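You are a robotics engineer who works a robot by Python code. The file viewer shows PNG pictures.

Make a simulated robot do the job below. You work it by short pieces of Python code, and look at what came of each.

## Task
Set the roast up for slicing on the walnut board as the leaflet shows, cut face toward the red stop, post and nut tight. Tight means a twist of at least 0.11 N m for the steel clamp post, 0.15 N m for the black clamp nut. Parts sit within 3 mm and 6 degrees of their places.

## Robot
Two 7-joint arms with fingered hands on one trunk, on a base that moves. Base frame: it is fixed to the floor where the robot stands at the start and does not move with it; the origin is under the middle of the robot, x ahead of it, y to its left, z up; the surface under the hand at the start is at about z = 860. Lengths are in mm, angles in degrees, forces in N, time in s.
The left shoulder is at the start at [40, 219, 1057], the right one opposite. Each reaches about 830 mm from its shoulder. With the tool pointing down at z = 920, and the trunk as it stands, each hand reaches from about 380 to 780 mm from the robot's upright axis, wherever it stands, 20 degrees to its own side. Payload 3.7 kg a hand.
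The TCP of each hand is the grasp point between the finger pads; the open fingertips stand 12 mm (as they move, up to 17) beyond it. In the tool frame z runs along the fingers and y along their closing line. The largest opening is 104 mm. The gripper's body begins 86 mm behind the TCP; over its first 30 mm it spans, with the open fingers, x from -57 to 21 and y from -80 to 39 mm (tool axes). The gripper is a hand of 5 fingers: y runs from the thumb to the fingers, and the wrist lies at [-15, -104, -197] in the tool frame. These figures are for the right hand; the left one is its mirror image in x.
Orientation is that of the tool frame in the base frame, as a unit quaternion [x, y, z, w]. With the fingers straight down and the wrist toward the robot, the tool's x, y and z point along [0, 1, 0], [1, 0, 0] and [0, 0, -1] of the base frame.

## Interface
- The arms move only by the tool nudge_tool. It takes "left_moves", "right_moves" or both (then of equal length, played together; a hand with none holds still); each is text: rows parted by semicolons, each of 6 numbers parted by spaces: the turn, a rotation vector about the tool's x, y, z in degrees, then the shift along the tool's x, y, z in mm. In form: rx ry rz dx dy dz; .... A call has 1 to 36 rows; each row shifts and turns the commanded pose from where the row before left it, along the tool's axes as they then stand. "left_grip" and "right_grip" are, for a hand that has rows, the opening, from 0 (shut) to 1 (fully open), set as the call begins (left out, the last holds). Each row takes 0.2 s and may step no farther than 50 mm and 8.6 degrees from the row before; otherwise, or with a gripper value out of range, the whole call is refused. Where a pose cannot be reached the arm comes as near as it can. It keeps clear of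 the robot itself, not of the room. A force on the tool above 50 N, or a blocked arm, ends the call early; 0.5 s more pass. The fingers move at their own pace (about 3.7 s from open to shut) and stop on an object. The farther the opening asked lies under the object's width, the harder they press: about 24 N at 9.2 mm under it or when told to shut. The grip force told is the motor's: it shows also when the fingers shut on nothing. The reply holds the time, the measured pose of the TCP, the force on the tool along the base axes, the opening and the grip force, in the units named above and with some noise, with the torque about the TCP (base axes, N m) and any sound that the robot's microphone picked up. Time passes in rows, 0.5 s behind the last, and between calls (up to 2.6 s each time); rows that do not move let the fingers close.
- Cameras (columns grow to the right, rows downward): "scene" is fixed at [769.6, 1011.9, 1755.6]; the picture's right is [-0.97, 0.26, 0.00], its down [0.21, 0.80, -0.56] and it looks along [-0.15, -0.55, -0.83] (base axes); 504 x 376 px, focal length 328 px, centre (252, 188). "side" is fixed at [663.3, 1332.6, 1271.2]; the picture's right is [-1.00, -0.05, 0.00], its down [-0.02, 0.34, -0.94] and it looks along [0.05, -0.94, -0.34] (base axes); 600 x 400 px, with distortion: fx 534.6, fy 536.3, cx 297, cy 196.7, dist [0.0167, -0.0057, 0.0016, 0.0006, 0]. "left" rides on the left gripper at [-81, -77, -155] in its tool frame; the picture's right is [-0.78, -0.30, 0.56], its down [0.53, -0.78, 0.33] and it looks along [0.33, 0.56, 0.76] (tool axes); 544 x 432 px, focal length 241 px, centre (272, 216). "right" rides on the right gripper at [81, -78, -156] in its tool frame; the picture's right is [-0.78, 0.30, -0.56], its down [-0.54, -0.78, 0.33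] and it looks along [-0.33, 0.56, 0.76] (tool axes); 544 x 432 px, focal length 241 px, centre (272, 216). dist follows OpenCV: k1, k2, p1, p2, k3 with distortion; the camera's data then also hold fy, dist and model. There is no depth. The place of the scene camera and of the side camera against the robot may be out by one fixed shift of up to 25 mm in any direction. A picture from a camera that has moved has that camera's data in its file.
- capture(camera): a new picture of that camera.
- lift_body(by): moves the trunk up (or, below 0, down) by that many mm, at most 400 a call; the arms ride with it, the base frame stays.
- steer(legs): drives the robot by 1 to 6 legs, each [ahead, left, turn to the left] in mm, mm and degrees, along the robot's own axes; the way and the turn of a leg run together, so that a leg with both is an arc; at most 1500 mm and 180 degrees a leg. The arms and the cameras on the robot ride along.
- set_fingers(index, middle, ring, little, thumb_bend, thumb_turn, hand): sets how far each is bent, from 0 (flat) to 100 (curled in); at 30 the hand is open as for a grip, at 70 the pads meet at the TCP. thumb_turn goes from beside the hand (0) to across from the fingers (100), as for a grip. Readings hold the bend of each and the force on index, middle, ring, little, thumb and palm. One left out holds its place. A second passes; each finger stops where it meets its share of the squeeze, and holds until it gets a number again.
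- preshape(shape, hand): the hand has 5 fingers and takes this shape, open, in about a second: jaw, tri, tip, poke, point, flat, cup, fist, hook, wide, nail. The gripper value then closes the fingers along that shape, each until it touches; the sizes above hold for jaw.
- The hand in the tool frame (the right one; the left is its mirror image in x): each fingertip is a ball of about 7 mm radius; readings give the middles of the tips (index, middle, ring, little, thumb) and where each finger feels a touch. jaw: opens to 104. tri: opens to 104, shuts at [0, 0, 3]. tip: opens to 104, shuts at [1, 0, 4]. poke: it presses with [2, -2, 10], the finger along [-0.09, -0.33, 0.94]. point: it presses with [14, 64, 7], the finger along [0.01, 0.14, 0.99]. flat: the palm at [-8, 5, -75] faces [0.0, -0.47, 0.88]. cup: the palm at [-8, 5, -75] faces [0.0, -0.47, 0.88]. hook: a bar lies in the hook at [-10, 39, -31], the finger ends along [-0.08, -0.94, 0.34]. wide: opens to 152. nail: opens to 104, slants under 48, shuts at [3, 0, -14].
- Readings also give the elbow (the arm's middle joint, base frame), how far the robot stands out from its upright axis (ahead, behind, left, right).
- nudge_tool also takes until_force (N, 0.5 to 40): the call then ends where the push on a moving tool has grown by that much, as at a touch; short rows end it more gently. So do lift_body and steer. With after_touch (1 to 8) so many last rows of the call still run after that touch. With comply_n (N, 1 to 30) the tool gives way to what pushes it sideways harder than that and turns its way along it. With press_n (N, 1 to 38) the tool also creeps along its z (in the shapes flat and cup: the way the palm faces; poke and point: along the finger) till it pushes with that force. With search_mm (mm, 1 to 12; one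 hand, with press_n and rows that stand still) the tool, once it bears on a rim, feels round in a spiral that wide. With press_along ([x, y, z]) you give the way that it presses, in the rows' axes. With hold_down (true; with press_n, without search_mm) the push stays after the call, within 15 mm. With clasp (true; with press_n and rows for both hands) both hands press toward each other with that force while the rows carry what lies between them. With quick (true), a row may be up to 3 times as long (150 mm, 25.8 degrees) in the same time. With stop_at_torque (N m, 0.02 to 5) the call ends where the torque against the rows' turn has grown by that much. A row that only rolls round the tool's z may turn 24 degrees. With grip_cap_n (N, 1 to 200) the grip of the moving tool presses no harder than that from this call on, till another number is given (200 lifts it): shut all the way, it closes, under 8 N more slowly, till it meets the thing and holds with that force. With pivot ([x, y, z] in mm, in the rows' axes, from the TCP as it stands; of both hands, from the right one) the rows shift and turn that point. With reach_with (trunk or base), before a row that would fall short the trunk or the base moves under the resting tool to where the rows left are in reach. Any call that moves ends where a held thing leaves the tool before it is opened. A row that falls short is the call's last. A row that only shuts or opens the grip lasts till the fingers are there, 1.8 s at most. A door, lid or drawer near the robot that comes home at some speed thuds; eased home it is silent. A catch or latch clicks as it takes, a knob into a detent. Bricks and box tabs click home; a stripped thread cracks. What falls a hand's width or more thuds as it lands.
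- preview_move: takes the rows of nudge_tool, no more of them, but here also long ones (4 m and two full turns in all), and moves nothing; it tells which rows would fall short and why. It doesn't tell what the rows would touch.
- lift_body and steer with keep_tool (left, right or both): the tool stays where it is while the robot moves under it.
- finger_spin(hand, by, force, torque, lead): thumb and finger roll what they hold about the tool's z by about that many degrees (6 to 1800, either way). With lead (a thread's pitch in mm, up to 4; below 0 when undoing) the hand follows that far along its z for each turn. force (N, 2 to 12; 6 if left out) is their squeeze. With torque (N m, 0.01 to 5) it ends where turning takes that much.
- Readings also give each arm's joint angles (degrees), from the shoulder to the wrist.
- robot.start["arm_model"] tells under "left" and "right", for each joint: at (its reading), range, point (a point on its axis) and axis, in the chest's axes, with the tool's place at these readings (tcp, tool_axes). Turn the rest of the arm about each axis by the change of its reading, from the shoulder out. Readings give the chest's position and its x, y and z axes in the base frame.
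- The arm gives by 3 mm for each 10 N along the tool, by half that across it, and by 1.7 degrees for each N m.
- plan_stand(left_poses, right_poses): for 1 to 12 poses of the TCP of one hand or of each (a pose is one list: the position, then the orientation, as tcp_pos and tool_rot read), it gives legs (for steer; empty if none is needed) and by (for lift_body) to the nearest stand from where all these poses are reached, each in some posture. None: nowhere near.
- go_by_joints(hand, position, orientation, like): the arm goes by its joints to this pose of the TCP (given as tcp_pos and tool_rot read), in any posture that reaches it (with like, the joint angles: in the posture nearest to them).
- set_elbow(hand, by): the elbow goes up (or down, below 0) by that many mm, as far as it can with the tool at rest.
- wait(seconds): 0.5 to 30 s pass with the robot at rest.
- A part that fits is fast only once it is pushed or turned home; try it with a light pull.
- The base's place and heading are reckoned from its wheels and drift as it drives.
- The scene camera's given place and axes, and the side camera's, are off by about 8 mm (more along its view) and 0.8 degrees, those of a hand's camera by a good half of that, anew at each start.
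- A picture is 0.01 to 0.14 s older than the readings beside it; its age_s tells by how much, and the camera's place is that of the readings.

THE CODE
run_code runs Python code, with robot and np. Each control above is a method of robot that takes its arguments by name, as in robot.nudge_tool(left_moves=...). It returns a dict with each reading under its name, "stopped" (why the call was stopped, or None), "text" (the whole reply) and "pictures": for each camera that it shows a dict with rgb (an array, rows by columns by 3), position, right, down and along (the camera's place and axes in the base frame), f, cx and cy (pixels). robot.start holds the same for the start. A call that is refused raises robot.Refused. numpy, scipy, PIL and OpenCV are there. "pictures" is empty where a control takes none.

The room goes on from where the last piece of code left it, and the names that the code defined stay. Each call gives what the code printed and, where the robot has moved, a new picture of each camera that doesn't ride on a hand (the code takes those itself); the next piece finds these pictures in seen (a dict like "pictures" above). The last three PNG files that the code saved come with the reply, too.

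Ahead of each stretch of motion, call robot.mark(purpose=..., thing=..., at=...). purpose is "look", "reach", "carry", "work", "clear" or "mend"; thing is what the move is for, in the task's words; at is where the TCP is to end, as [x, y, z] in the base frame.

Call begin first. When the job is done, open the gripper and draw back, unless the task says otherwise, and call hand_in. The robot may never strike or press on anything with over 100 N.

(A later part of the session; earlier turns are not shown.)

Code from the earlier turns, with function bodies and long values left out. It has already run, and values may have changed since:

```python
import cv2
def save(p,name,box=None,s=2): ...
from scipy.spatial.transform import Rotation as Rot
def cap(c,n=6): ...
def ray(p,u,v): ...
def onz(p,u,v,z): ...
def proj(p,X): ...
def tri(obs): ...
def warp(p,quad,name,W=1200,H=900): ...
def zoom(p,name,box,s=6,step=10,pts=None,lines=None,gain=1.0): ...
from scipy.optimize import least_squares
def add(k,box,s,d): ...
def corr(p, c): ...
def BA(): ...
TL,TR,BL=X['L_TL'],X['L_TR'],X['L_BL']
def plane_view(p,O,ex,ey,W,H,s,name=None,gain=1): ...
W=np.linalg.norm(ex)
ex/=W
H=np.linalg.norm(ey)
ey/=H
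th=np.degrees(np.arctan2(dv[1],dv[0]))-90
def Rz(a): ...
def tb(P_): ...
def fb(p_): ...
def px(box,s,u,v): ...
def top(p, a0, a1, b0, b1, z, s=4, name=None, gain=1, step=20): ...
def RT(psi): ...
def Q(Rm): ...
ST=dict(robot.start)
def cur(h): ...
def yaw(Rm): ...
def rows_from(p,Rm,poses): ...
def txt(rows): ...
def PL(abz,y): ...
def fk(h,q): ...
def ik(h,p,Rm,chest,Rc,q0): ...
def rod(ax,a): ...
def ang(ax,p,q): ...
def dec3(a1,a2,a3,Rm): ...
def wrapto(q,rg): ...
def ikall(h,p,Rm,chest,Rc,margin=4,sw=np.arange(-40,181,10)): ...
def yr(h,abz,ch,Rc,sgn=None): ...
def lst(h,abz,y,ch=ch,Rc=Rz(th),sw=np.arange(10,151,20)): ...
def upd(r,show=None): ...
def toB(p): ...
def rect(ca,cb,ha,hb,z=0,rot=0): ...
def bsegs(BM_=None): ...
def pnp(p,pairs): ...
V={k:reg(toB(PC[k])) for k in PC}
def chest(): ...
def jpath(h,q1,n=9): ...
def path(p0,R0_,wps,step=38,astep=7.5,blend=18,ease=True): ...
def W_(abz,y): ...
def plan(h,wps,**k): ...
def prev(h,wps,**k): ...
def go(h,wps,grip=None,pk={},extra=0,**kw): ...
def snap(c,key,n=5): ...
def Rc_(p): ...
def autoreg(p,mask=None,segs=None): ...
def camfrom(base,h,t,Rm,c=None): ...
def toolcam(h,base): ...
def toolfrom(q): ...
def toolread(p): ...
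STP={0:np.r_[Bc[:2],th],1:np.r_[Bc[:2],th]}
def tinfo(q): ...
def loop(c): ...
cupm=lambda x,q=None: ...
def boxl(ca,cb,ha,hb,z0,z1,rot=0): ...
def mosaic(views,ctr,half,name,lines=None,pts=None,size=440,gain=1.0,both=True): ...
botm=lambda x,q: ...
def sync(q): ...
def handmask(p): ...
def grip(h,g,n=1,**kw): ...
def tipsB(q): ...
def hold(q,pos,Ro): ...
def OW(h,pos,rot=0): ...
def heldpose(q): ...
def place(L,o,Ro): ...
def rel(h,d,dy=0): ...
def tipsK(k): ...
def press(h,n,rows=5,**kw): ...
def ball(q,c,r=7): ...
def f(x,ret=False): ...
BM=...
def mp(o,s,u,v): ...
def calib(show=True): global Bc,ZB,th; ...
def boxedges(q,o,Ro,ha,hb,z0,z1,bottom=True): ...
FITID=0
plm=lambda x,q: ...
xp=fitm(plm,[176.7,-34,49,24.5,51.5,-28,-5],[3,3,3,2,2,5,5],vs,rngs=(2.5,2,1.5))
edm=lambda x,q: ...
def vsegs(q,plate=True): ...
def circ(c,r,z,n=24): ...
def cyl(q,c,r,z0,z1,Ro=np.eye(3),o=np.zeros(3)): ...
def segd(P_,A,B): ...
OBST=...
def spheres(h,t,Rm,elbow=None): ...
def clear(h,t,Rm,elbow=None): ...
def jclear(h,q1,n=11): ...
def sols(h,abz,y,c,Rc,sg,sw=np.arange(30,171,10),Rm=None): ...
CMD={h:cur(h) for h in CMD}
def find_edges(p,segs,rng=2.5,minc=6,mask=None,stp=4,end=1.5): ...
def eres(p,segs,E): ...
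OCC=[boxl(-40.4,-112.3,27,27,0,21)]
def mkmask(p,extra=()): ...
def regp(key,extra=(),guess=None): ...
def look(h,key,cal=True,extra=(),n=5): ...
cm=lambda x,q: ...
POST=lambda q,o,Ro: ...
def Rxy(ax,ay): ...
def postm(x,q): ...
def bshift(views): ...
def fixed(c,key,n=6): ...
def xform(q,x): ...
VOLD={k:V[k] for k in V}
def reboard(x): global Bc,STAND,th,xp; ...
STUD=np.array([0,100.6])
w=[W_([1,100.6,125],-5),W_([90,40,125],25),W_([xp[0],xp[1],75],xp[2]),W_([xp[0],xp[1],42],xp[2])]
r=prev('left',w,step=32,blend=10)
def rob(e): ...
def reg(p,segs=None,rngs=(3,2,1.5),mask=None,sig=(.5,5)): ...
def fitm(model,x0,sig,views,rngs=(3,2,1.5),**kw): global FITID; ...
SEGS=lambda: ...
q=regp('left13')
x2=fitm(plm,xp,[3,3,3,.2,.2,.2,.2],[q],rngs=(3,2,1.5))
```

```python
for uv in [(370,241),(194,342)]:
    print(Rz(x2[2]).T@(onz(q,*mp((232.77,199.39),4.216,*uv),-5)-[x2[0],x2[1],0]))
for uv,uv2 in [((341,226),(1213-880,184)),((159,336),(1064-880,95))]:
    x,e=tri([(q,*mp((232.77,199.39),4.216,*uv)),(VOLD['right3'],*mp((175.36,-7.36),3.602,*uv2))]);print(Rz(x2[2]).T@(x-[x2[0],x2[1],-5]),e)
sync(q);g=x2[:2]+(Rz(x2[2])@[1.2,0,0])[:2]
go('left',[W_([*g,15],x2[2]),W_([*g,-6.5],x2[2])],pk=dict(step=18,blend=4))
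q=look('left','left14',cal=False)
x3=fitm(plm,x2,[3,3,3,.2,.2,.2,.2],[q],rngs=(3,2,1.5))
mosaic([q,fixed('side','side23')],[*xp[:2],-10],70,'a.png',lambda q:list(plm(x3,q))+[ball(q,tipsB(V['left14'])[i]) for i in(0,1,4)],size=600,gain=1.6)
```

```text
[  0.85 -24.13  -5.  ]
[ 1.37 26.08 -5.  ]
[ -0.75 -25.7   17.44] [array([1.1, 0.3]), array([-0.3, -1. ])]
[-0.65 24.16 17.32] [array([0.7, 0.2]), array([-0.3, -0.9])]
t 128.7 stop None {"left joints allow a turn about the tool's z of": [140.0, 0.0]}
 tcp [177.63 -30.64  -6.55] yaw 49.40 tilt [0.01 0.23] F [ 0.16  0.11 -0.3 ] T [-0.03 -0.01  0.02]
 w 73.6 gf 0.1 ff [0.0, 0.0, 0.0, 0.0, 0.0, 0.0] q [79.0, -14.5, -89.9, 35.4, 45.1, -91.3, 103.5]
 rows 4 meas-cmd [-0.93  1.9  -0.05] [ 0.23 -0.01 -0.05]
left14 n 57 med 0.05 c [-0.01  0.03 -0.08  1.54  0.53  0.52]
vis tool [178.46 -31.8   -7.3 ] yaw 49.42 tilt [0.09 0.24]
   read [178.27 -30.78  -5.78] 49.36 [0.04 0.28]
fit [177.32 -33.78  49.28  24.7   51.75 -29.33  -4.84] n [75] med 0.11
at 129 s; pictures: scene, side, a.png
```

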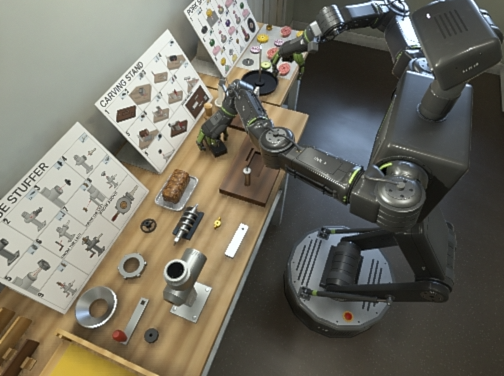

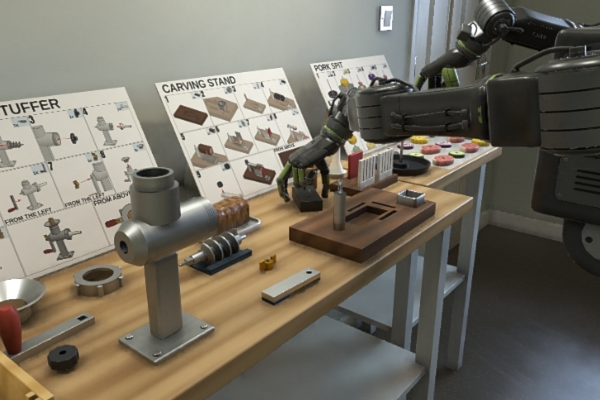

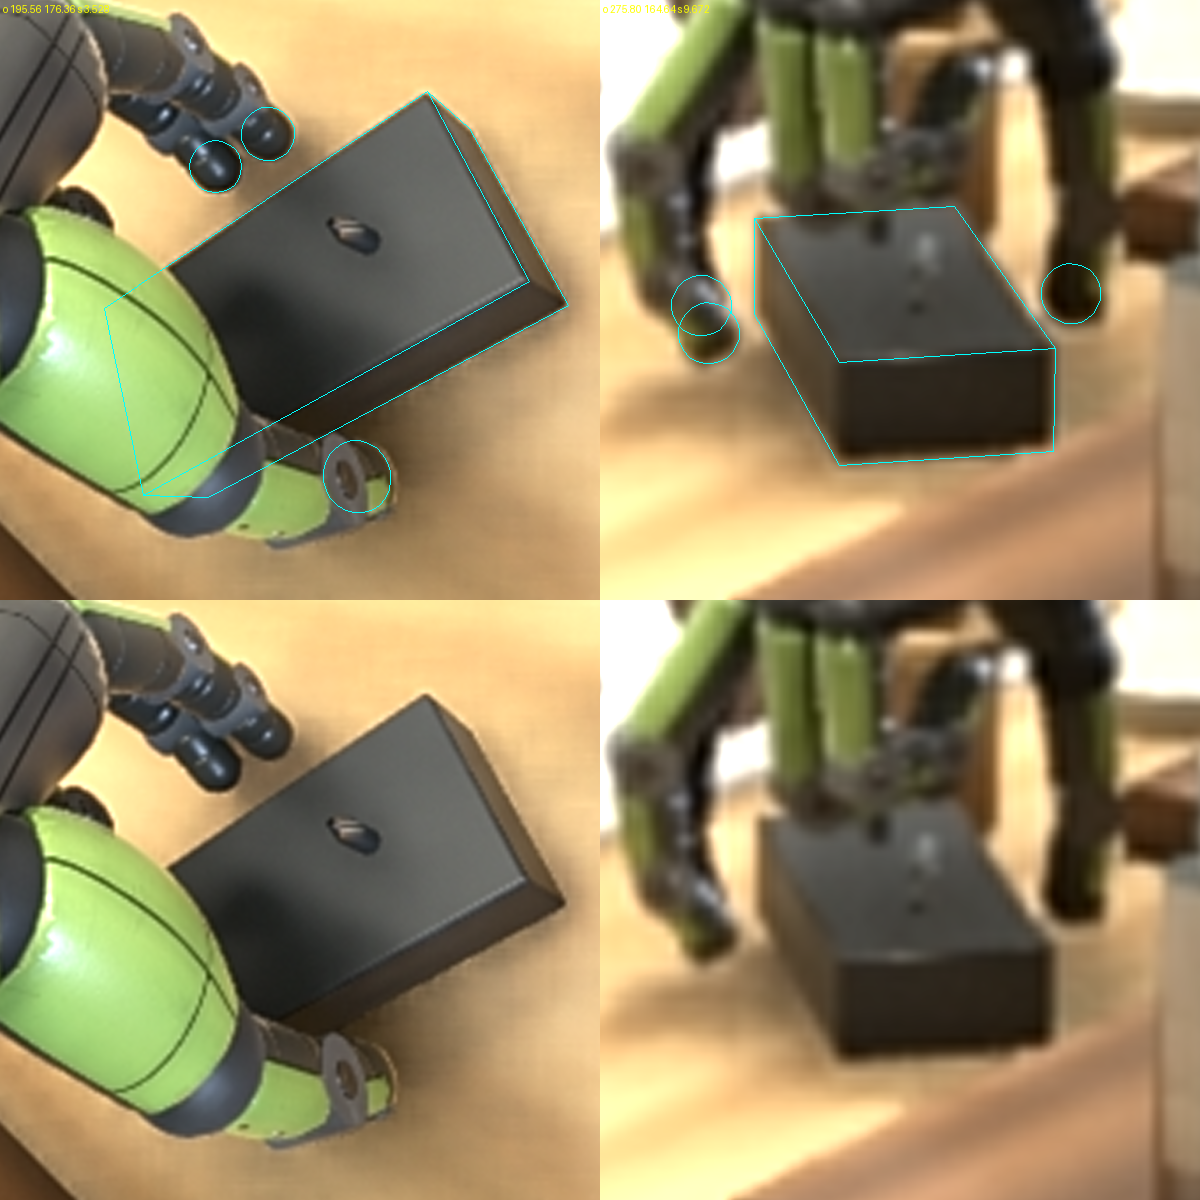

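```python
grip('left',0.25,grip_cap_n=14)
q=look('left','left15',cal=False)
x3=fitm(plm,x3,[3,3,3,.2,.2,.2,.2],[q],rngs=(3,2,1.5))
ff=ST['left_finger forces']
if min(ff[0],ff[1],ff[4])>2:
    hold(q,[x3[0],x3[1],-29.3],Rz(x3[2]));sync(q)
    robot.mark(purpose='carry',thing='black spike plate',at=list(OW('left',[-0.1,10.2,-12])[0]))
    go('left',[OW('left',[x3[0],x3[1],16],x3[2]),OW('left',[4,9,20],0),OW('left',[-0.1,10.2,4],0)],pk=dict(step=26,blend=8),extra=1)
    q=look('left','left16',extra=[boxl(0,10,29,56,0,32)])
    o,Ro=heldpose(q)
    def Re(x): return Rot.from_euler('xyz',x,degrees=True).as_matrix()
    pl6=lambda x,q:boxedges(q,x[:3],Re(x[3:6]),24.8,51.75,0,24.3)
    fixed('side','side24')
    x6=fitm(pl6,[*o,*Rot.from_matrix(Ro).as_euler('xyz',degrees=True)],[1.5,1.5,1,1,1,1],[dict(q,mask=handmask(q)),V['side24']],rngs=(2,1.5,1))
    mosaic([q,V['side24']],[0,10,12],72,'a.png',lambda q:list(pl6(x6,q))+[rect(*BM[1])],size=640,gain=1.7)
```

```text
t 130.0 stop None {'left_mean force': [0.03, 0.03, 0.1], 'left_touch': [[-9.7, 24.3, 4.0], [7.9, 24.2, 4.2], None, None, [0.2, -26.4, 3.1]], 'right_mean force': [0.01, -0.19, -0.13], "left joints allow a turn about the tool's z of": [140.0, 0.0]}
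 tcp [177.72 -30.58  -6.15] yaw 49.40 tilt [0.13 0.22] F [-0.42  0.08  0.6 ] T [ 0.03 -0.01  0.02]
 w 43.4 gf 13.9 ff [6.5, 6.8, 0.0, 0.0, 13.2, 0.1] q [79.1, -14.4, -89.9, 35.5, 45.1, -91.3, 103.5]
 tips [[-9.1, 28.4, 4.2], [7.6, 27.4, 3.6], [25.3, -7.1, -59.6], [35.8, -8.0, -65.5], [0.3, -31.7, 2.7]]
left15 n 58 med 0.06 c [-0.02  0.02 -0.08  1.57  0.44  0.39]
vis tool [178.6  -31.82  -6.79] yaw 49.44 tilt [0.17 0.25]
   read [178.35 -30.73  -5.38] 49.37 [0.13 0.29]
fit [178.72 -32.44  49.67  24.6   51.75 -29.5   -4.65] n [72] med 0.18
held [-0.51 -0.52 22.51]
t 132.6 stop None {'left_touch': [[-7.7, 23.0, 4.3], [8.6, 23.4, 3.5], None, None, [-0.3, -26.8, 2.6]], "left joints allow a turn about the tool's z of": [240.0, -90.0]}
 tcp [-0.94 11.39 26.65] yaw -0.18 tilt [ 0.05 -0.15] F [ 0.93 -0.82 -1.5 ] T [-0.03  0.01 -0.02]
 w 43.2 gf 14.2 ff [6.8, 6.8, 0.0, 0.1, 13.6, 0.1] q [82.7, 22.6, -94.8, 117.5, 43.6, -91.2, 98.1]
 rows 12 meas-cmd [-1.24  0.7   0.14] [-0.19  0.26  0.06]
left16 n 260 med 0.11 c [ 0.15  0.09 -0.08  1.14  0.09 -1.48]
vis tool [-1.22  9.17 27.51] yaw -0.17 tilt [ 0.16 -0.37]
   read [-0.32 11.02 27.15] -0.11 [ 0.07 -0.21]
held obj at [-1.68  8.51  5.  ] rot [-0.4   0.14  0.07]
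fit [-2.02  8.21  4.54 -2.14  1.19 -0.26] n [64, 22] med 0.10
at 133 s; pictures: scene, side, a.png
```

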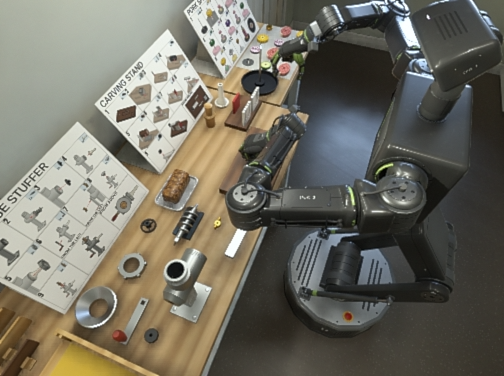

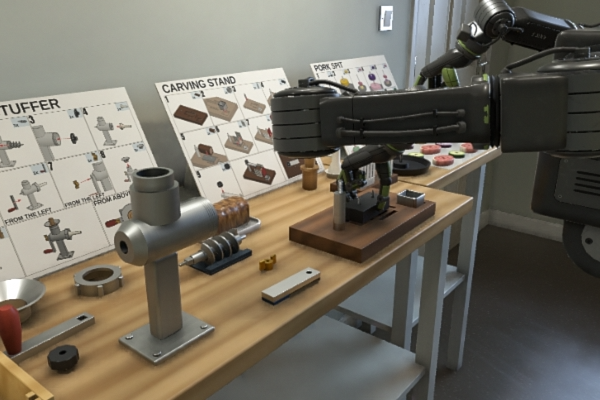

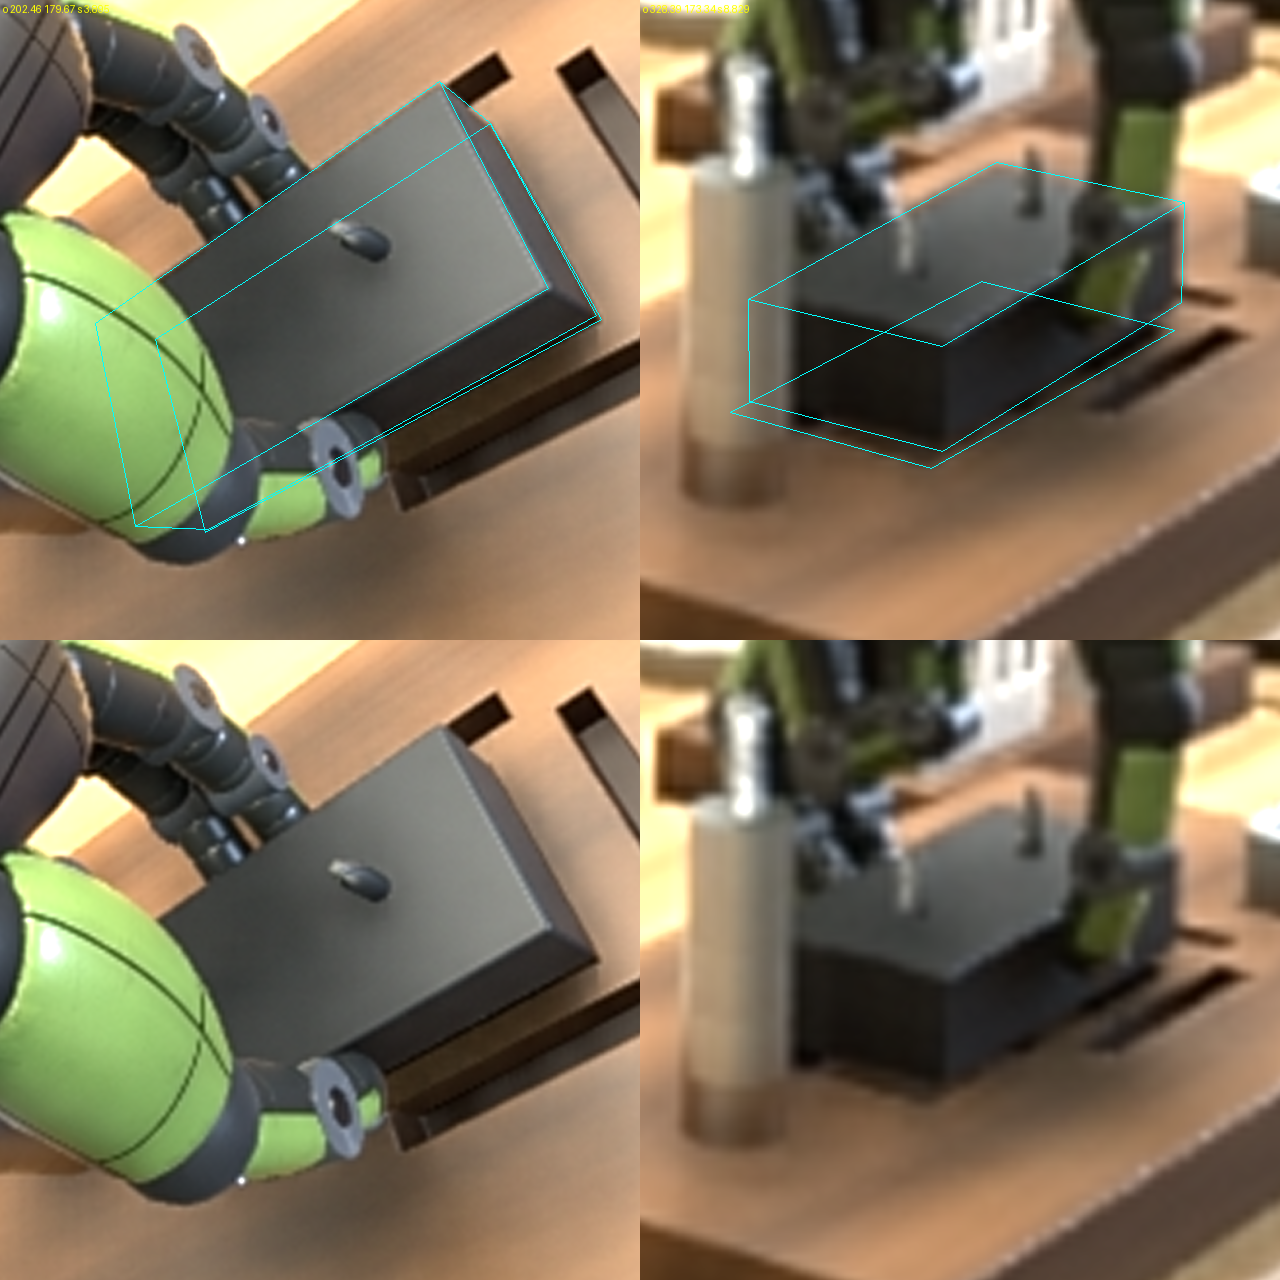

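```python
hold(q,[-2.1,8.2,5.1],Re([-0.5,0.4,-0.1]));sync(q)
go('left',[OW('left',[-0.1,10.2,3.5],0),OW('left',[-0.1,10.2,-10],0)],pk=dict(step=2.5,astep=2,blend=0),until_force=4)
q=look('left','left17',extra=[boxl(0,10,29,56,0,25)],cal=False)
o,Ro=heldpose(q);fixed('side','side25')
mosaic([q,V['side25']],[0,10,12],72,'a.png',lambda q:list(boxedges(q,o,Ro,24.8,51.75,0,24.3))+[rect(*BM[1])],size=600,gain=1.7)
```

```text
held [-0.82 -0.94 22.41]
t 134.6 stop None {'left_touch': [[-9.4, 24.0, 4.5], [8.5, 23.1, 4.0], None, None, [-0.1, -27.4, 2.8]], "left joints allow a turn about the tool's z of": [240.0, -90.0]}
 tcp [ 0.43 12.58 13.95] yaw -0.13 tilt [0.37 0.45] F [ 0.15 -2.33  0.2 ] T [-0.   -0.01  0.  ]
 w 43.2 gf 13.4 ff [7.4, 6.8, 0.1, 0.0, 13.8, 0.1] q [81.4, 22.6, -96.2, 116.8, 41.5, -90.6, 98.1]
 rows 9 meas-cmd [-0.19  1.6   1.53] [ 0.32  0.2  -0.05]
left17 n 272 med 0.10 c [ 0.15  0.07  0.01  1.36  0.52 -0.58]
vis tool [ 0.3  11.45 13.53] yaw -0.19 tilt [0.41 0.32]
   read [ 1.04 12.86 14.07] -0.07 [0.33 0.41]
held obj at [-0.48 10.76 -8.89] rot [ 0.19  0.15 -0.11]
at 135 s; pictures: scene, side, a.png
```

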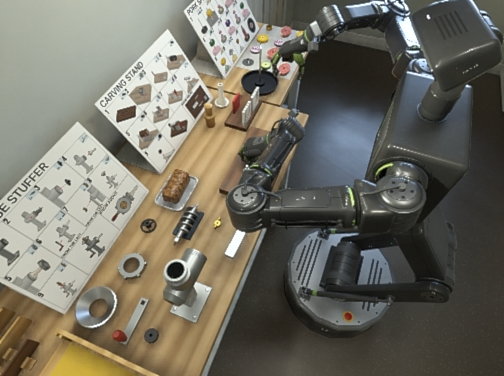

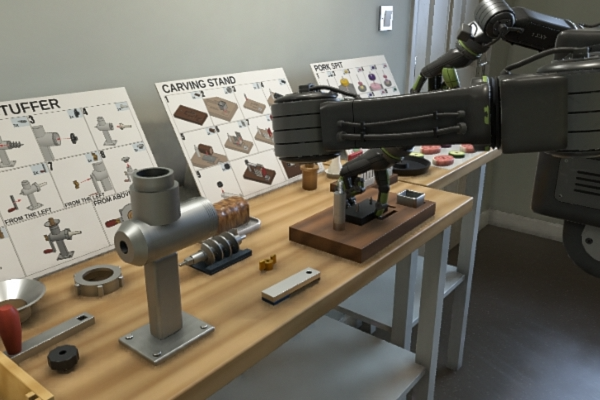

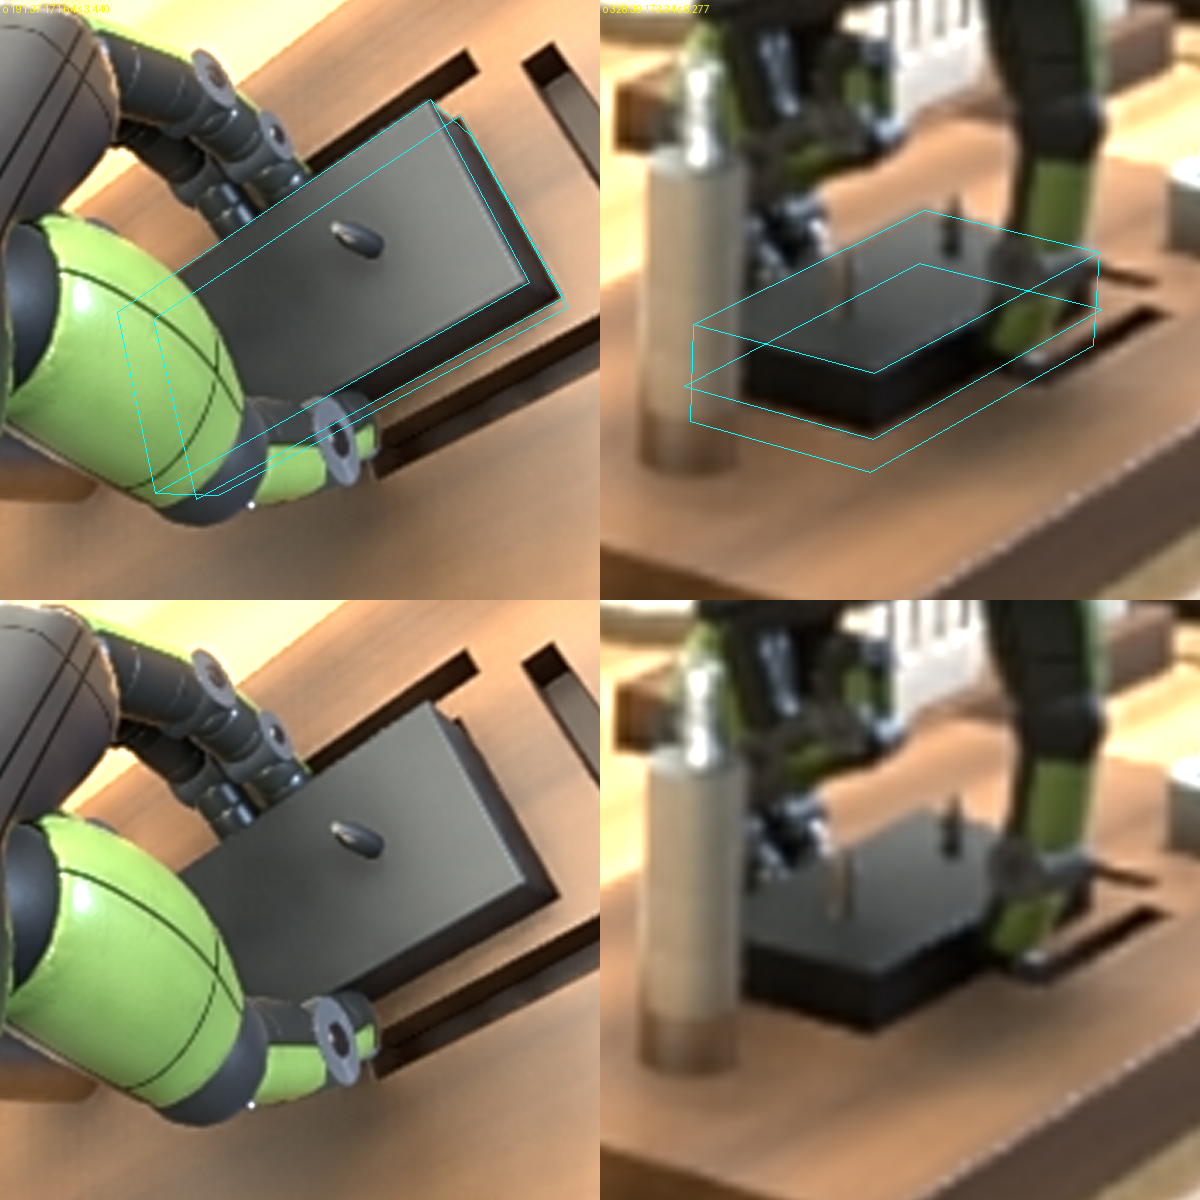

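```python
robot.mark(purpose='clear',thing='black spike plate',at=list(fb([0,10.5,17])))
sync(q)
go('left',[rel('left',[0,-0.7,0.7])],grip=0.64,extra=3)
q=look('left','left18',extra=[boxl(0,10,29,56,0,18)],cal=False);fixed('side','side26')
topm=lambda x,q:loop(rect(0,0,24.7,51.6,0))@Re(x[3:6]).T+x[:3]
x6=fitm(topm,[-0.1,10.2,8.3,0,0,0],[1,1,3,2,2,1],[dict(q,mask=handmask(q)),V['side26']],rngs=(2,1.5,1))
mosaic([q,V['side26']],[0,10,12],72,'a.png',boxl(-0.1,10.2,24.7,51.6,0,8.3),size=560,gain=1.7)
for k in ['left4','left5']: VOLD[k]['mask']=None
xr=[212,188,0,-25,25,50]
mosaic([VOLD[k] for k in ['right1','left0','left5']],[212,188,0],80,'b.png',boxl(212,188,25,50,-25,25),size=480,gain=1.3)
mosaic([VOLD[k] for k in ['right0','left3','side0']],[212,188,0],80,'c.png',boxl(212,188,25,50,-25,25),size=480,gain=1.3)
```

```text
t 136.4 stop None {'left_mean force': [0.03, 0.36, 0.13], 'right_mean force': [-0.36, 0.14, -0.14], "left joints allow a turn about the tool's z of": [240.0, -90.0]}
 tcp [ 0.01 12.29 13.95] yaw -0.02 tilt [0.27 0.51] F [-0.16  1.47  0.2 ] T [-0.03  0.04 -0.04]
 w 68.5 gf 0.1 ff [0.1, 0.1, 0.0, 0.0, 0.1, 0.0] q [82.0, 22.3, -97.1, 116.6, 41.8, -90.2, 98.8]
 rows 4 meas-cmd [-0.29  1.54 -0.28] [0.19 0.14 0.16]
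left18 n 280 med 0.11 c [ 0.15  0.06 -0.04  1.34  0.73 -0.26]
vis tool [-0.09 11.15 13.61] yaw -0.09 tilt [0.38 0.38]
   read [ 0.62 12.3  14.45] -0.01 [0.28 0.49]
fit [-0.45 10.68 10.93 -1.36 -3.16 -0.31] n [43, 16] med 0.07
at 136 s; pictures: scene, side, a.png, b.png, c.png
```

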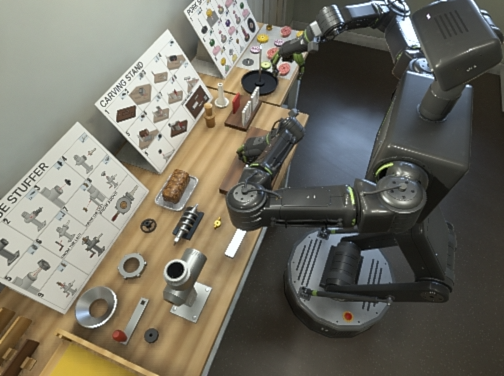

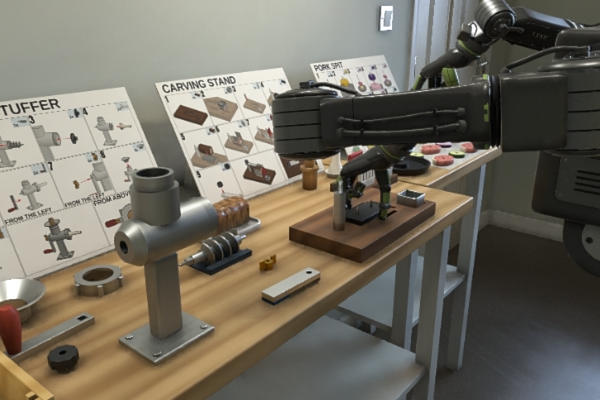

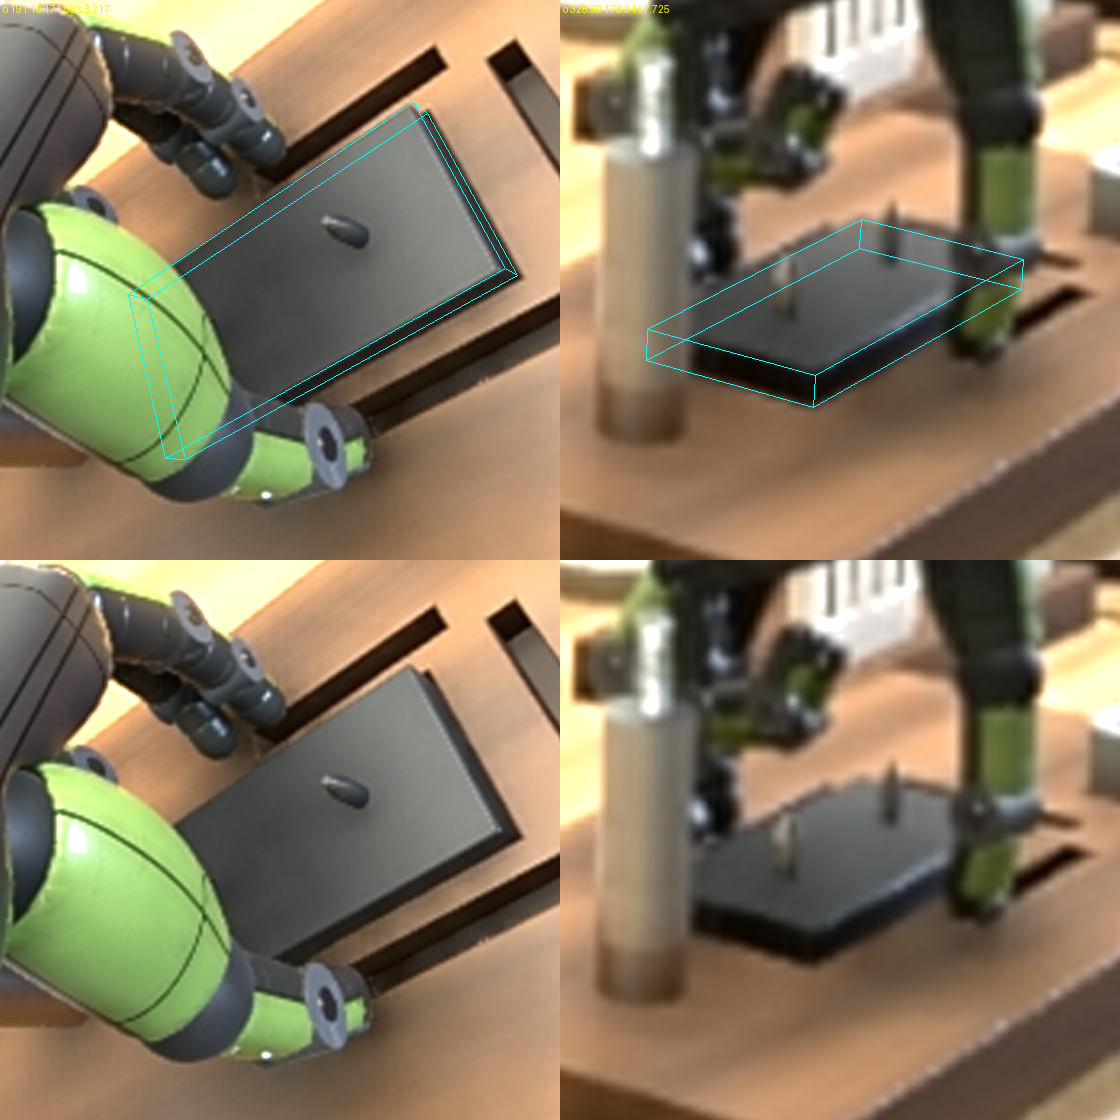

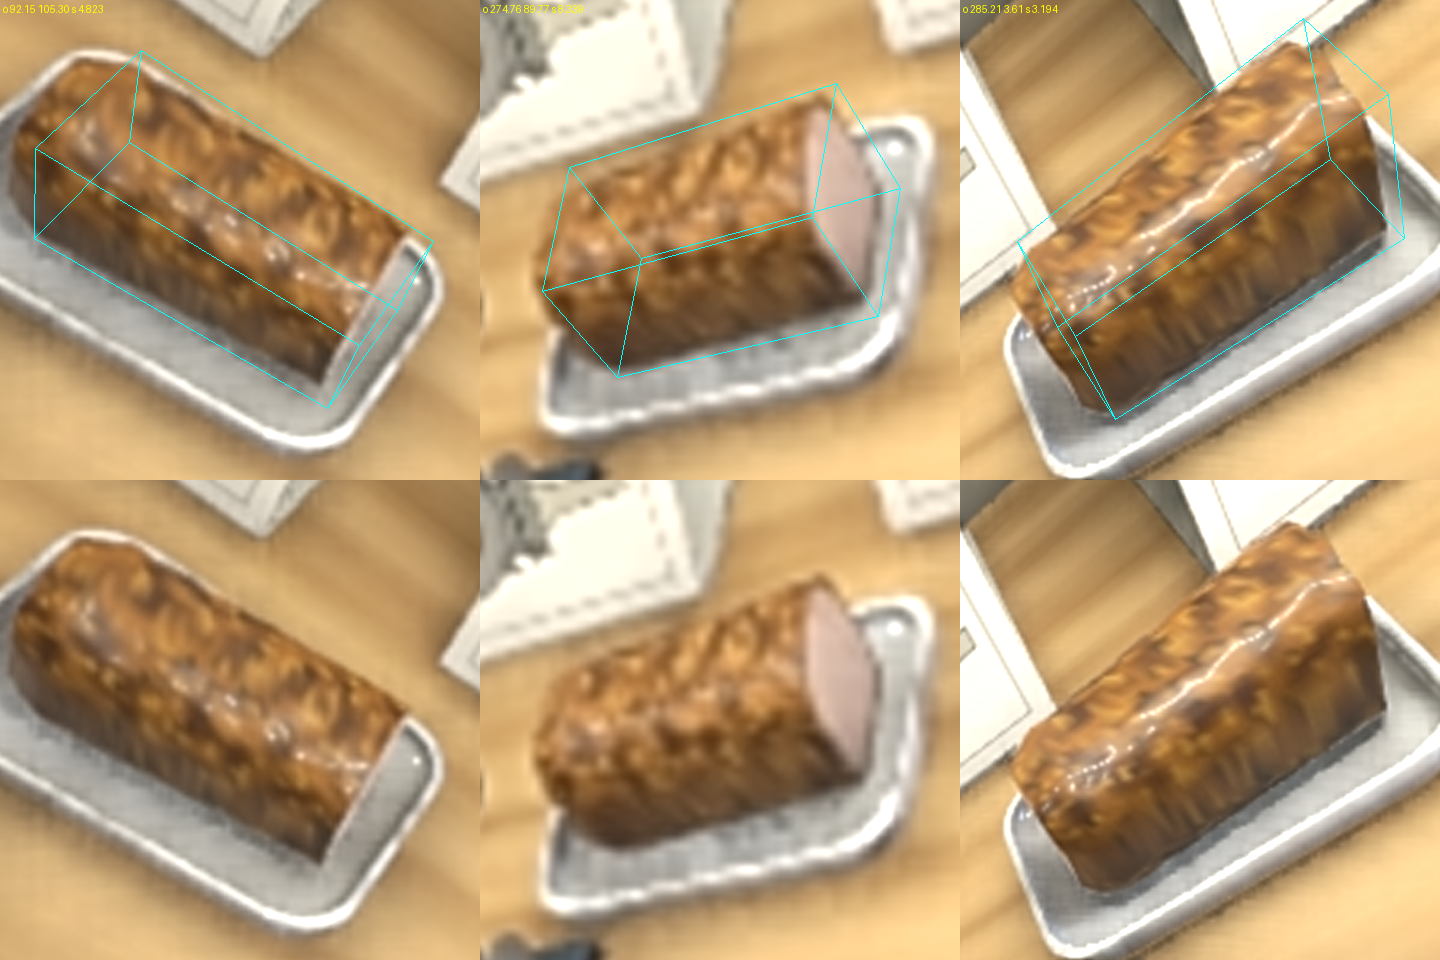

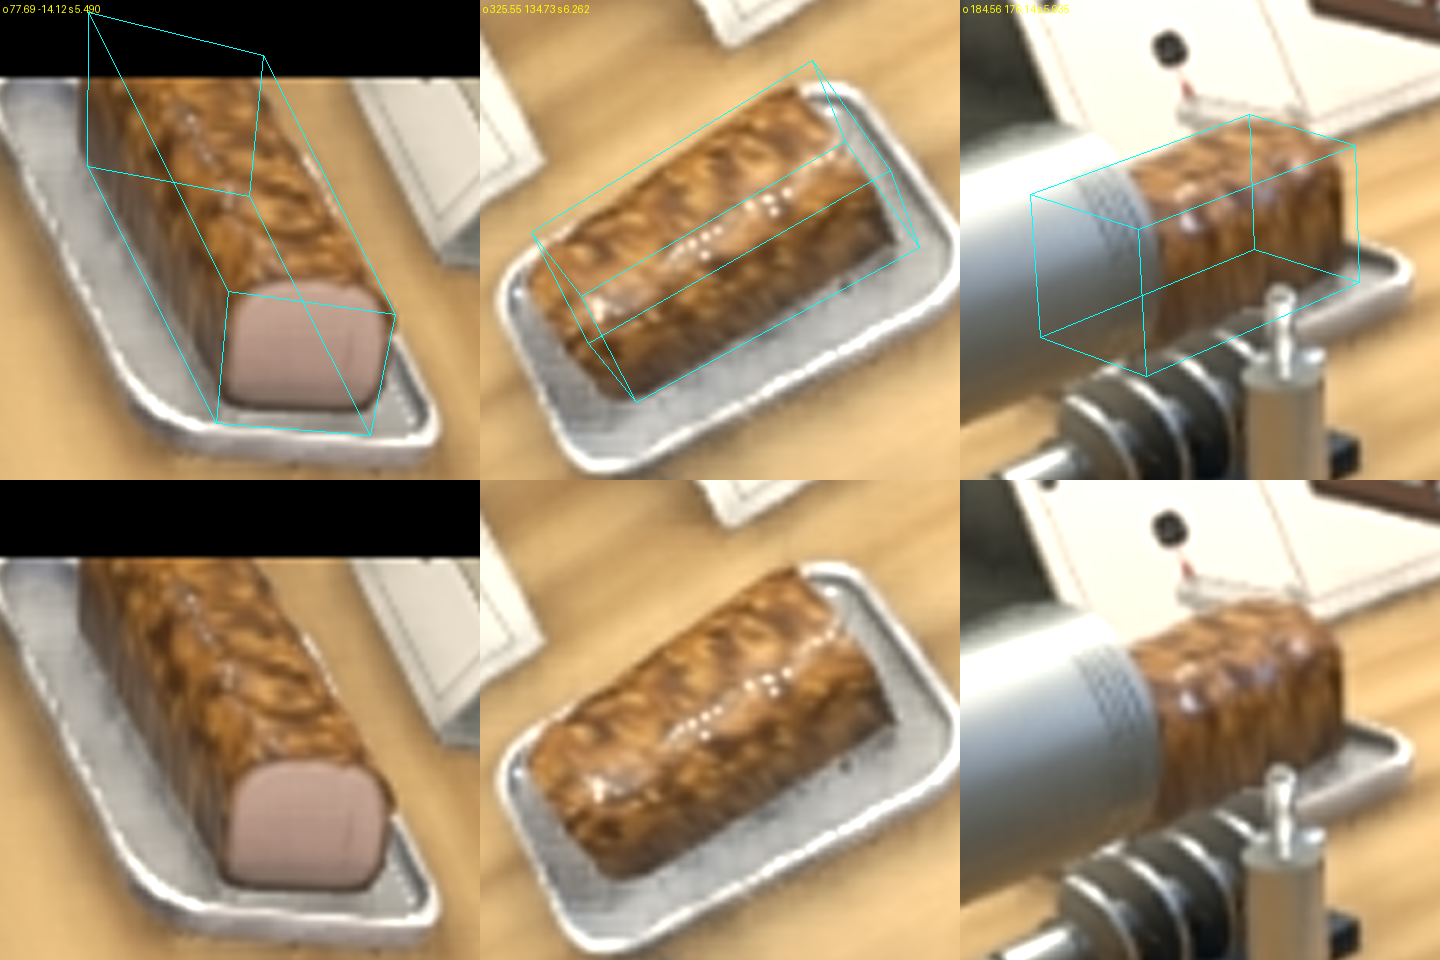

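```python
def roastpts(w,h,L,rt,rb,lt,sh):
    pr=[]
    for cx,cz,r,a0 in [(w/2-rb,rb,rb,-90),(w/2-rt,h-rt,rt,0),(-w/2+rt,h-rt,rt,90),(-w/2+rb,rb,rb,180)]:
        for a in np.radians(np.linspace(a0,a0+90,4 if r is rt else 2)): pr.append([cx+r*np.cos(a),cz+r*np.sin(a)])
    pr=np.array(pr);o=[]
    for b,s in[(-L/2,1),(L/2-lt,1),(L/2,sh)]:
        o+=[[x*s,b,(z-h*.4)*s+h*.4] for x,z in pr]
    return np.array(o)
def fith(ptsf,x0,sig,views,rngs=(4,3,2,1.5),nface=12,**kw):
    x0=np.array(x0,float);x=x0.copy()
    for rg in rngs:
        I=[];P_=ptsf(x)
        for q in views:
            hh=cv2.convexHull(proj(q,P_).astype(np.float32),returnPoints=False).ravel();e={tuple(sorted(p_)) for p_ in zip(hh,np.roll(hh,1))}
            if nface and (q['position']-P_[0])@(P_[0]-P_[nface])/np.linalg.norm(P_[0]-P_[nface])>60: e|={tuple(sorted((i,(i+1)%nface))) for i in range(nface)}
            I.append(np.array(sorted(e)))
        Es=[find_edges(q,P_[i],rg,mask=q.get('mask'),end=0.5,stp=3,**kw) for q,i in zip(views,I)];sc=0.4 if rg<=2 else rg/3
        def f(x):
            P_=ptsf(x);return np.concatenate([rob(eres(q,P_[i],E)/sc)*.6 for q,i,E in zip(views,I,Es)]+[(x-x0)/np.array(sig)])
        x=least_squares(f,x).x
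    print('fit',x,[len(E) for E in Es]);return x
def hull(q,P_):
    hh=cv2.convexHull(proj(q,P_).astype(np.float32),returnPoints=False).ravel();return [P_[np.r_[hh,hh[0]]],P_[list(range(12))+[0]]]
rf=lambda x:roastpts(*x[4:])@Rz(x[3]).T+x[:3]
vs=[dict(VOLD[k],mask=None) for k in ['right0','right1','left0','left2','left3','left4','left5','scene0']]
xr=fith(rf,[212.5,192.5,-26,0,50,51,100,13,4,8,.8],[4,4,3,4,4,4,4,4,3,4,.2],vs)
mosaic([VOLD[k] for k in ['right1','left0','left5']],[212,192,0],75,'b.png',lambda q:hull(q,rf(xr)),size=480,gain=1.3,both=False)
mosaic([VOLD[k] for k in ['right0','left3','scene0']],[212,192,0],75,'c.png',lambda q:hull(q,rf(xr)),size=480,gain=1.3,both=False)
```

```text
fit [212.56 195.06 -23.35   4.15  51.57  50.23 103.16  15.     2.96   9.6    0.82] [58, 52, 37, 40, 44, 82, 96, 26]
at 136 s; pictures: b.png, c.png
```

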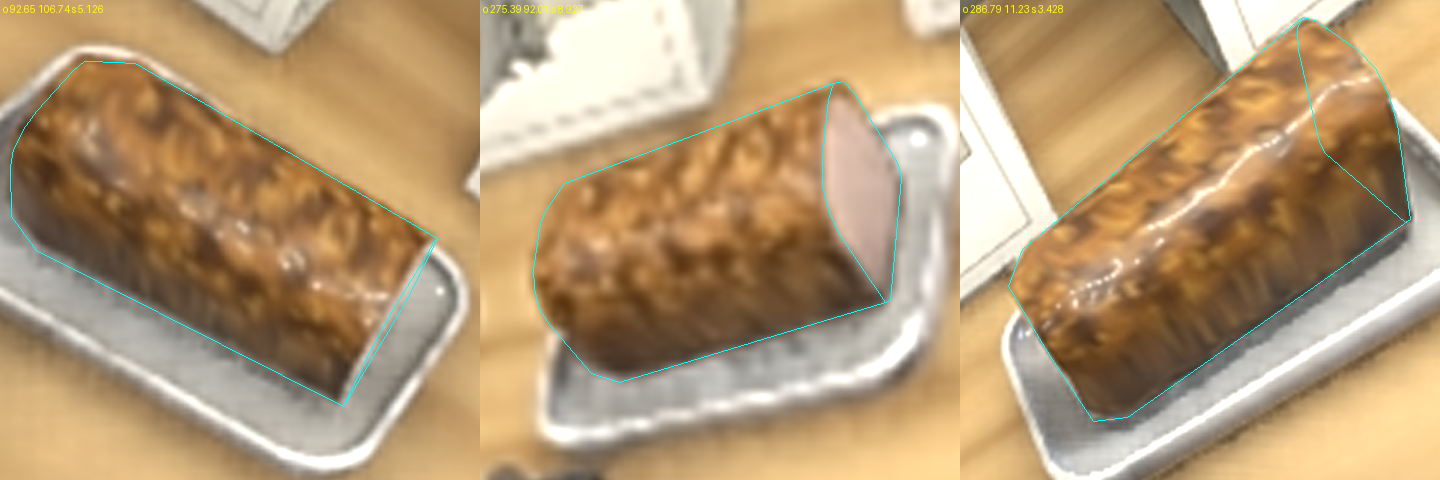

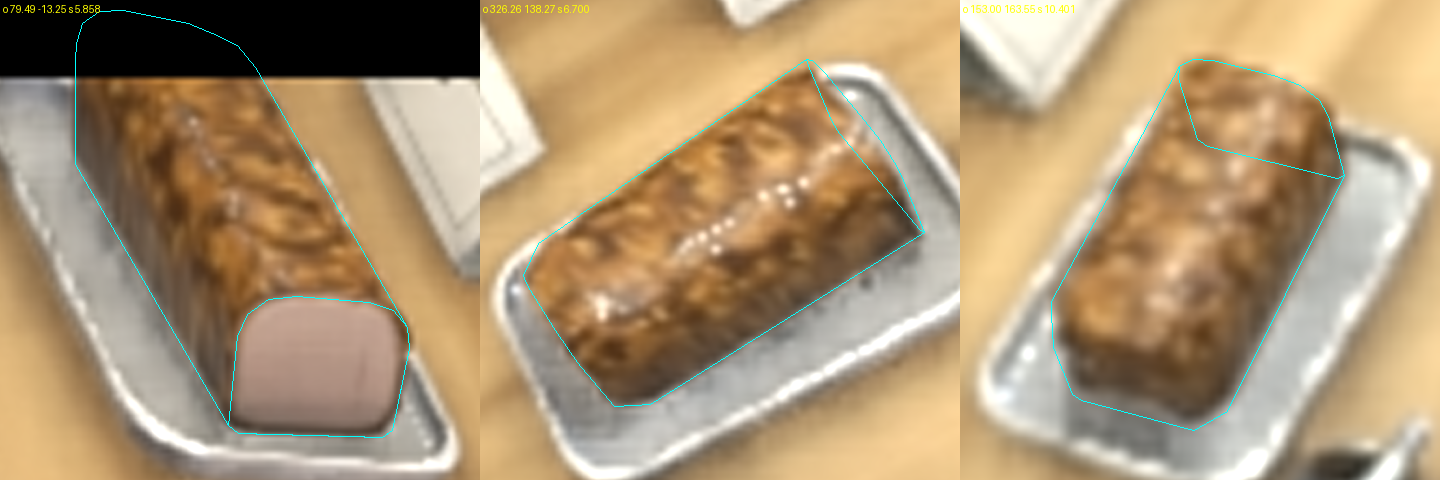

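```python
OCC.append(boxl(0,10.2,27,54,0,12))
def swivel(h):
    c,Rc=chest();S=ikall(h,*cur(h),c,Rc,sw=np.arange(20,170,3),margin=0);q0=np.array(ST[h+'_joint angles']);return min(S,key=lambda s:np.abs(s[1]-q0).sum())[0]
def chk(h,wps,sw=None,**k):
    c,Rc=chest();sw=swivel(h) if sw is None else sw;o=[]
    for t,Rm in path(*CMD[h],wps,**k):
        S=sols(h,tb(t),0,c,Rc,1 if h=='right' else -1,Rm=Rm);e=min(S,key=lambda s:abs(s[0]-sw))[2] if S else None
        o.append(clear(h,tb(t),Rz(th).T@Rm,None if e is None else tb(e)))
    print('sw',sw,o,'elbow end',None if e is None else tb(e))
sync(q)
g=xr[:2]+[1,0]
w=[W_([3,10,60],0),W_([150,90,90],3),W_([*g,85],xr[3]),W_([*g,58],xr[3])]
chk('left',w,step=32,blend=10);chk('left',w+[W_([*g,7],xr[3])],sw=60,step=32,blend=10)
r=prev('left',w,step=32,blend=10)
```

```text
sw 89 [('post', 6, 28), ('post', 6, 39), ('post', 6, 44), ('post', 1, 42), ('post', 1, 33), ('post', 1, 39), ('post', 1, 55), ('post', 1, 75), ('post', 1, 92), ('barrel', 14, 101), ('barrel', 13, 97), ('barrel', 13, 90), ('barrel', 13, 81), ('barrel', 13, 77)] elbow end [-119.37  386.99  271.5 ]
sw 60 [('post', 6, 28), ('post', 6, 40), ('post', 6, 44), ('post', 1, 39), ('post', 1, 33), ('post', 1, 43), ('post', 1, 62), ('barrel', 14, 62), ('barrel', 14, 59), ('barrel', 14, 57), ('barrel', 14, 57), ('barrel', 13, 52), ('barrel', 13, 46), ('barrel', 13, 44), ('barrel', 13, 44)] elbow end [-135.14  360.4   160.18]
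every row is in reach
at 136 s; pictures: scene, side
```

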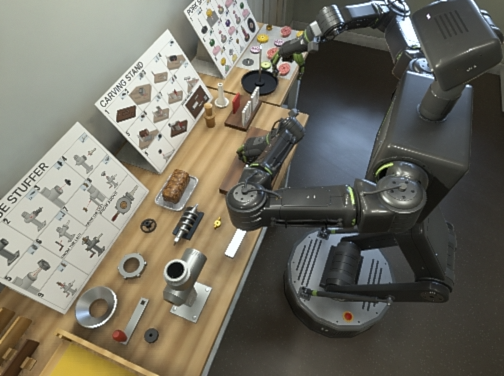

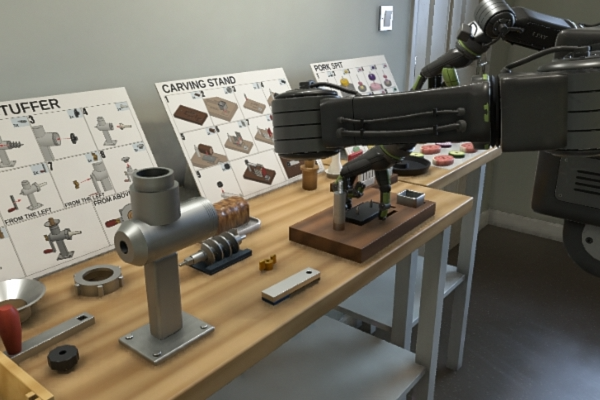

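```python
robot.mark(purpose='reach',thing='roast',at=list(fb([*g,7])))
go('left',w,grip=0.74,pk=dict(step=32,blend=10))
q=look('left','left19',cal=False)
SH=[.01]*7
x7=fith(rf,xr,[4,4,.3,3]+SH,[q],rngs=(4,3,2,1.5))
zoom(q,'a.png',(0,0,544,432),2,step=40,lines=hull(q,rf(x7)))
fixed('side','side27');fixed('scene','scene27');qr=look('right','right15',cal=False)
mosaic([V['side27'],V['scene27'],qr],[0,10,12],72,'b.png',boxl(-0.1,10.2,24.7,51.6,0,9.5),size=480,gain=1.7)
x6=fitm(topm,[-0.1,10.2,9.3,0,0,0],[1,1,3,1,1,1],[dict(V['left18'],mask=handmask(q)),V['side27'],dict(qr,mask=None)],rngs=(2,1.5,1))
```

```text
t 140.2 stop None {"left joints allow a turn about the tool's z of": [80.0, -80.0]}
 tcp [215.12 194.9   60.85] yaw 4.13 tilt [ 0.21 -0.1 ] F [0.  0.  0.8] T [ 0.   -0.02  0.05]
 w 78.3 gf 0.0 ff [0.0, 0.0, 0.1, 0.0, 0.0, 0.0] q [85.9, 36.5, -88.6, 78.0, 57.4, -64.2, 54.7]
 rows 14 meas-cmd [ 1.56 -0.16  2.85] [-0.1  -0.21 -0.02]
left19 n 0 med -1.00 c [0. 0. 0. 0. 0. 0.]
vis tool [215.75 195.37  60.84] yaw 4.13 tilt [ 0.18 -0.1 ]
   read [215.75 195.37  60.84] 4.13 [ 0.18 -0.1 ]
fit [211.85 197.07 -23.34   3.63  51.57  50.23 103.16  15.     2.96   9.6    0.82] [50]
right15 n 145 med 0.10 c [-0.07  0.03  0.08  1.39 -0.35 -0.14]
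vis tool [  -9.97 -261.84  173.31] yaw -0.41 tilt [-0.43 -0.19]
   read [ -10.41 -260.85  172.31] -0.31 [-0.42 -0.19]
fit [-0.59 11.03 10.01 -0.42 -0.08 -0.03] n [32, 21, 10] med 0.04
at 140 s; pictures: scene, side, a.png, b.png
```

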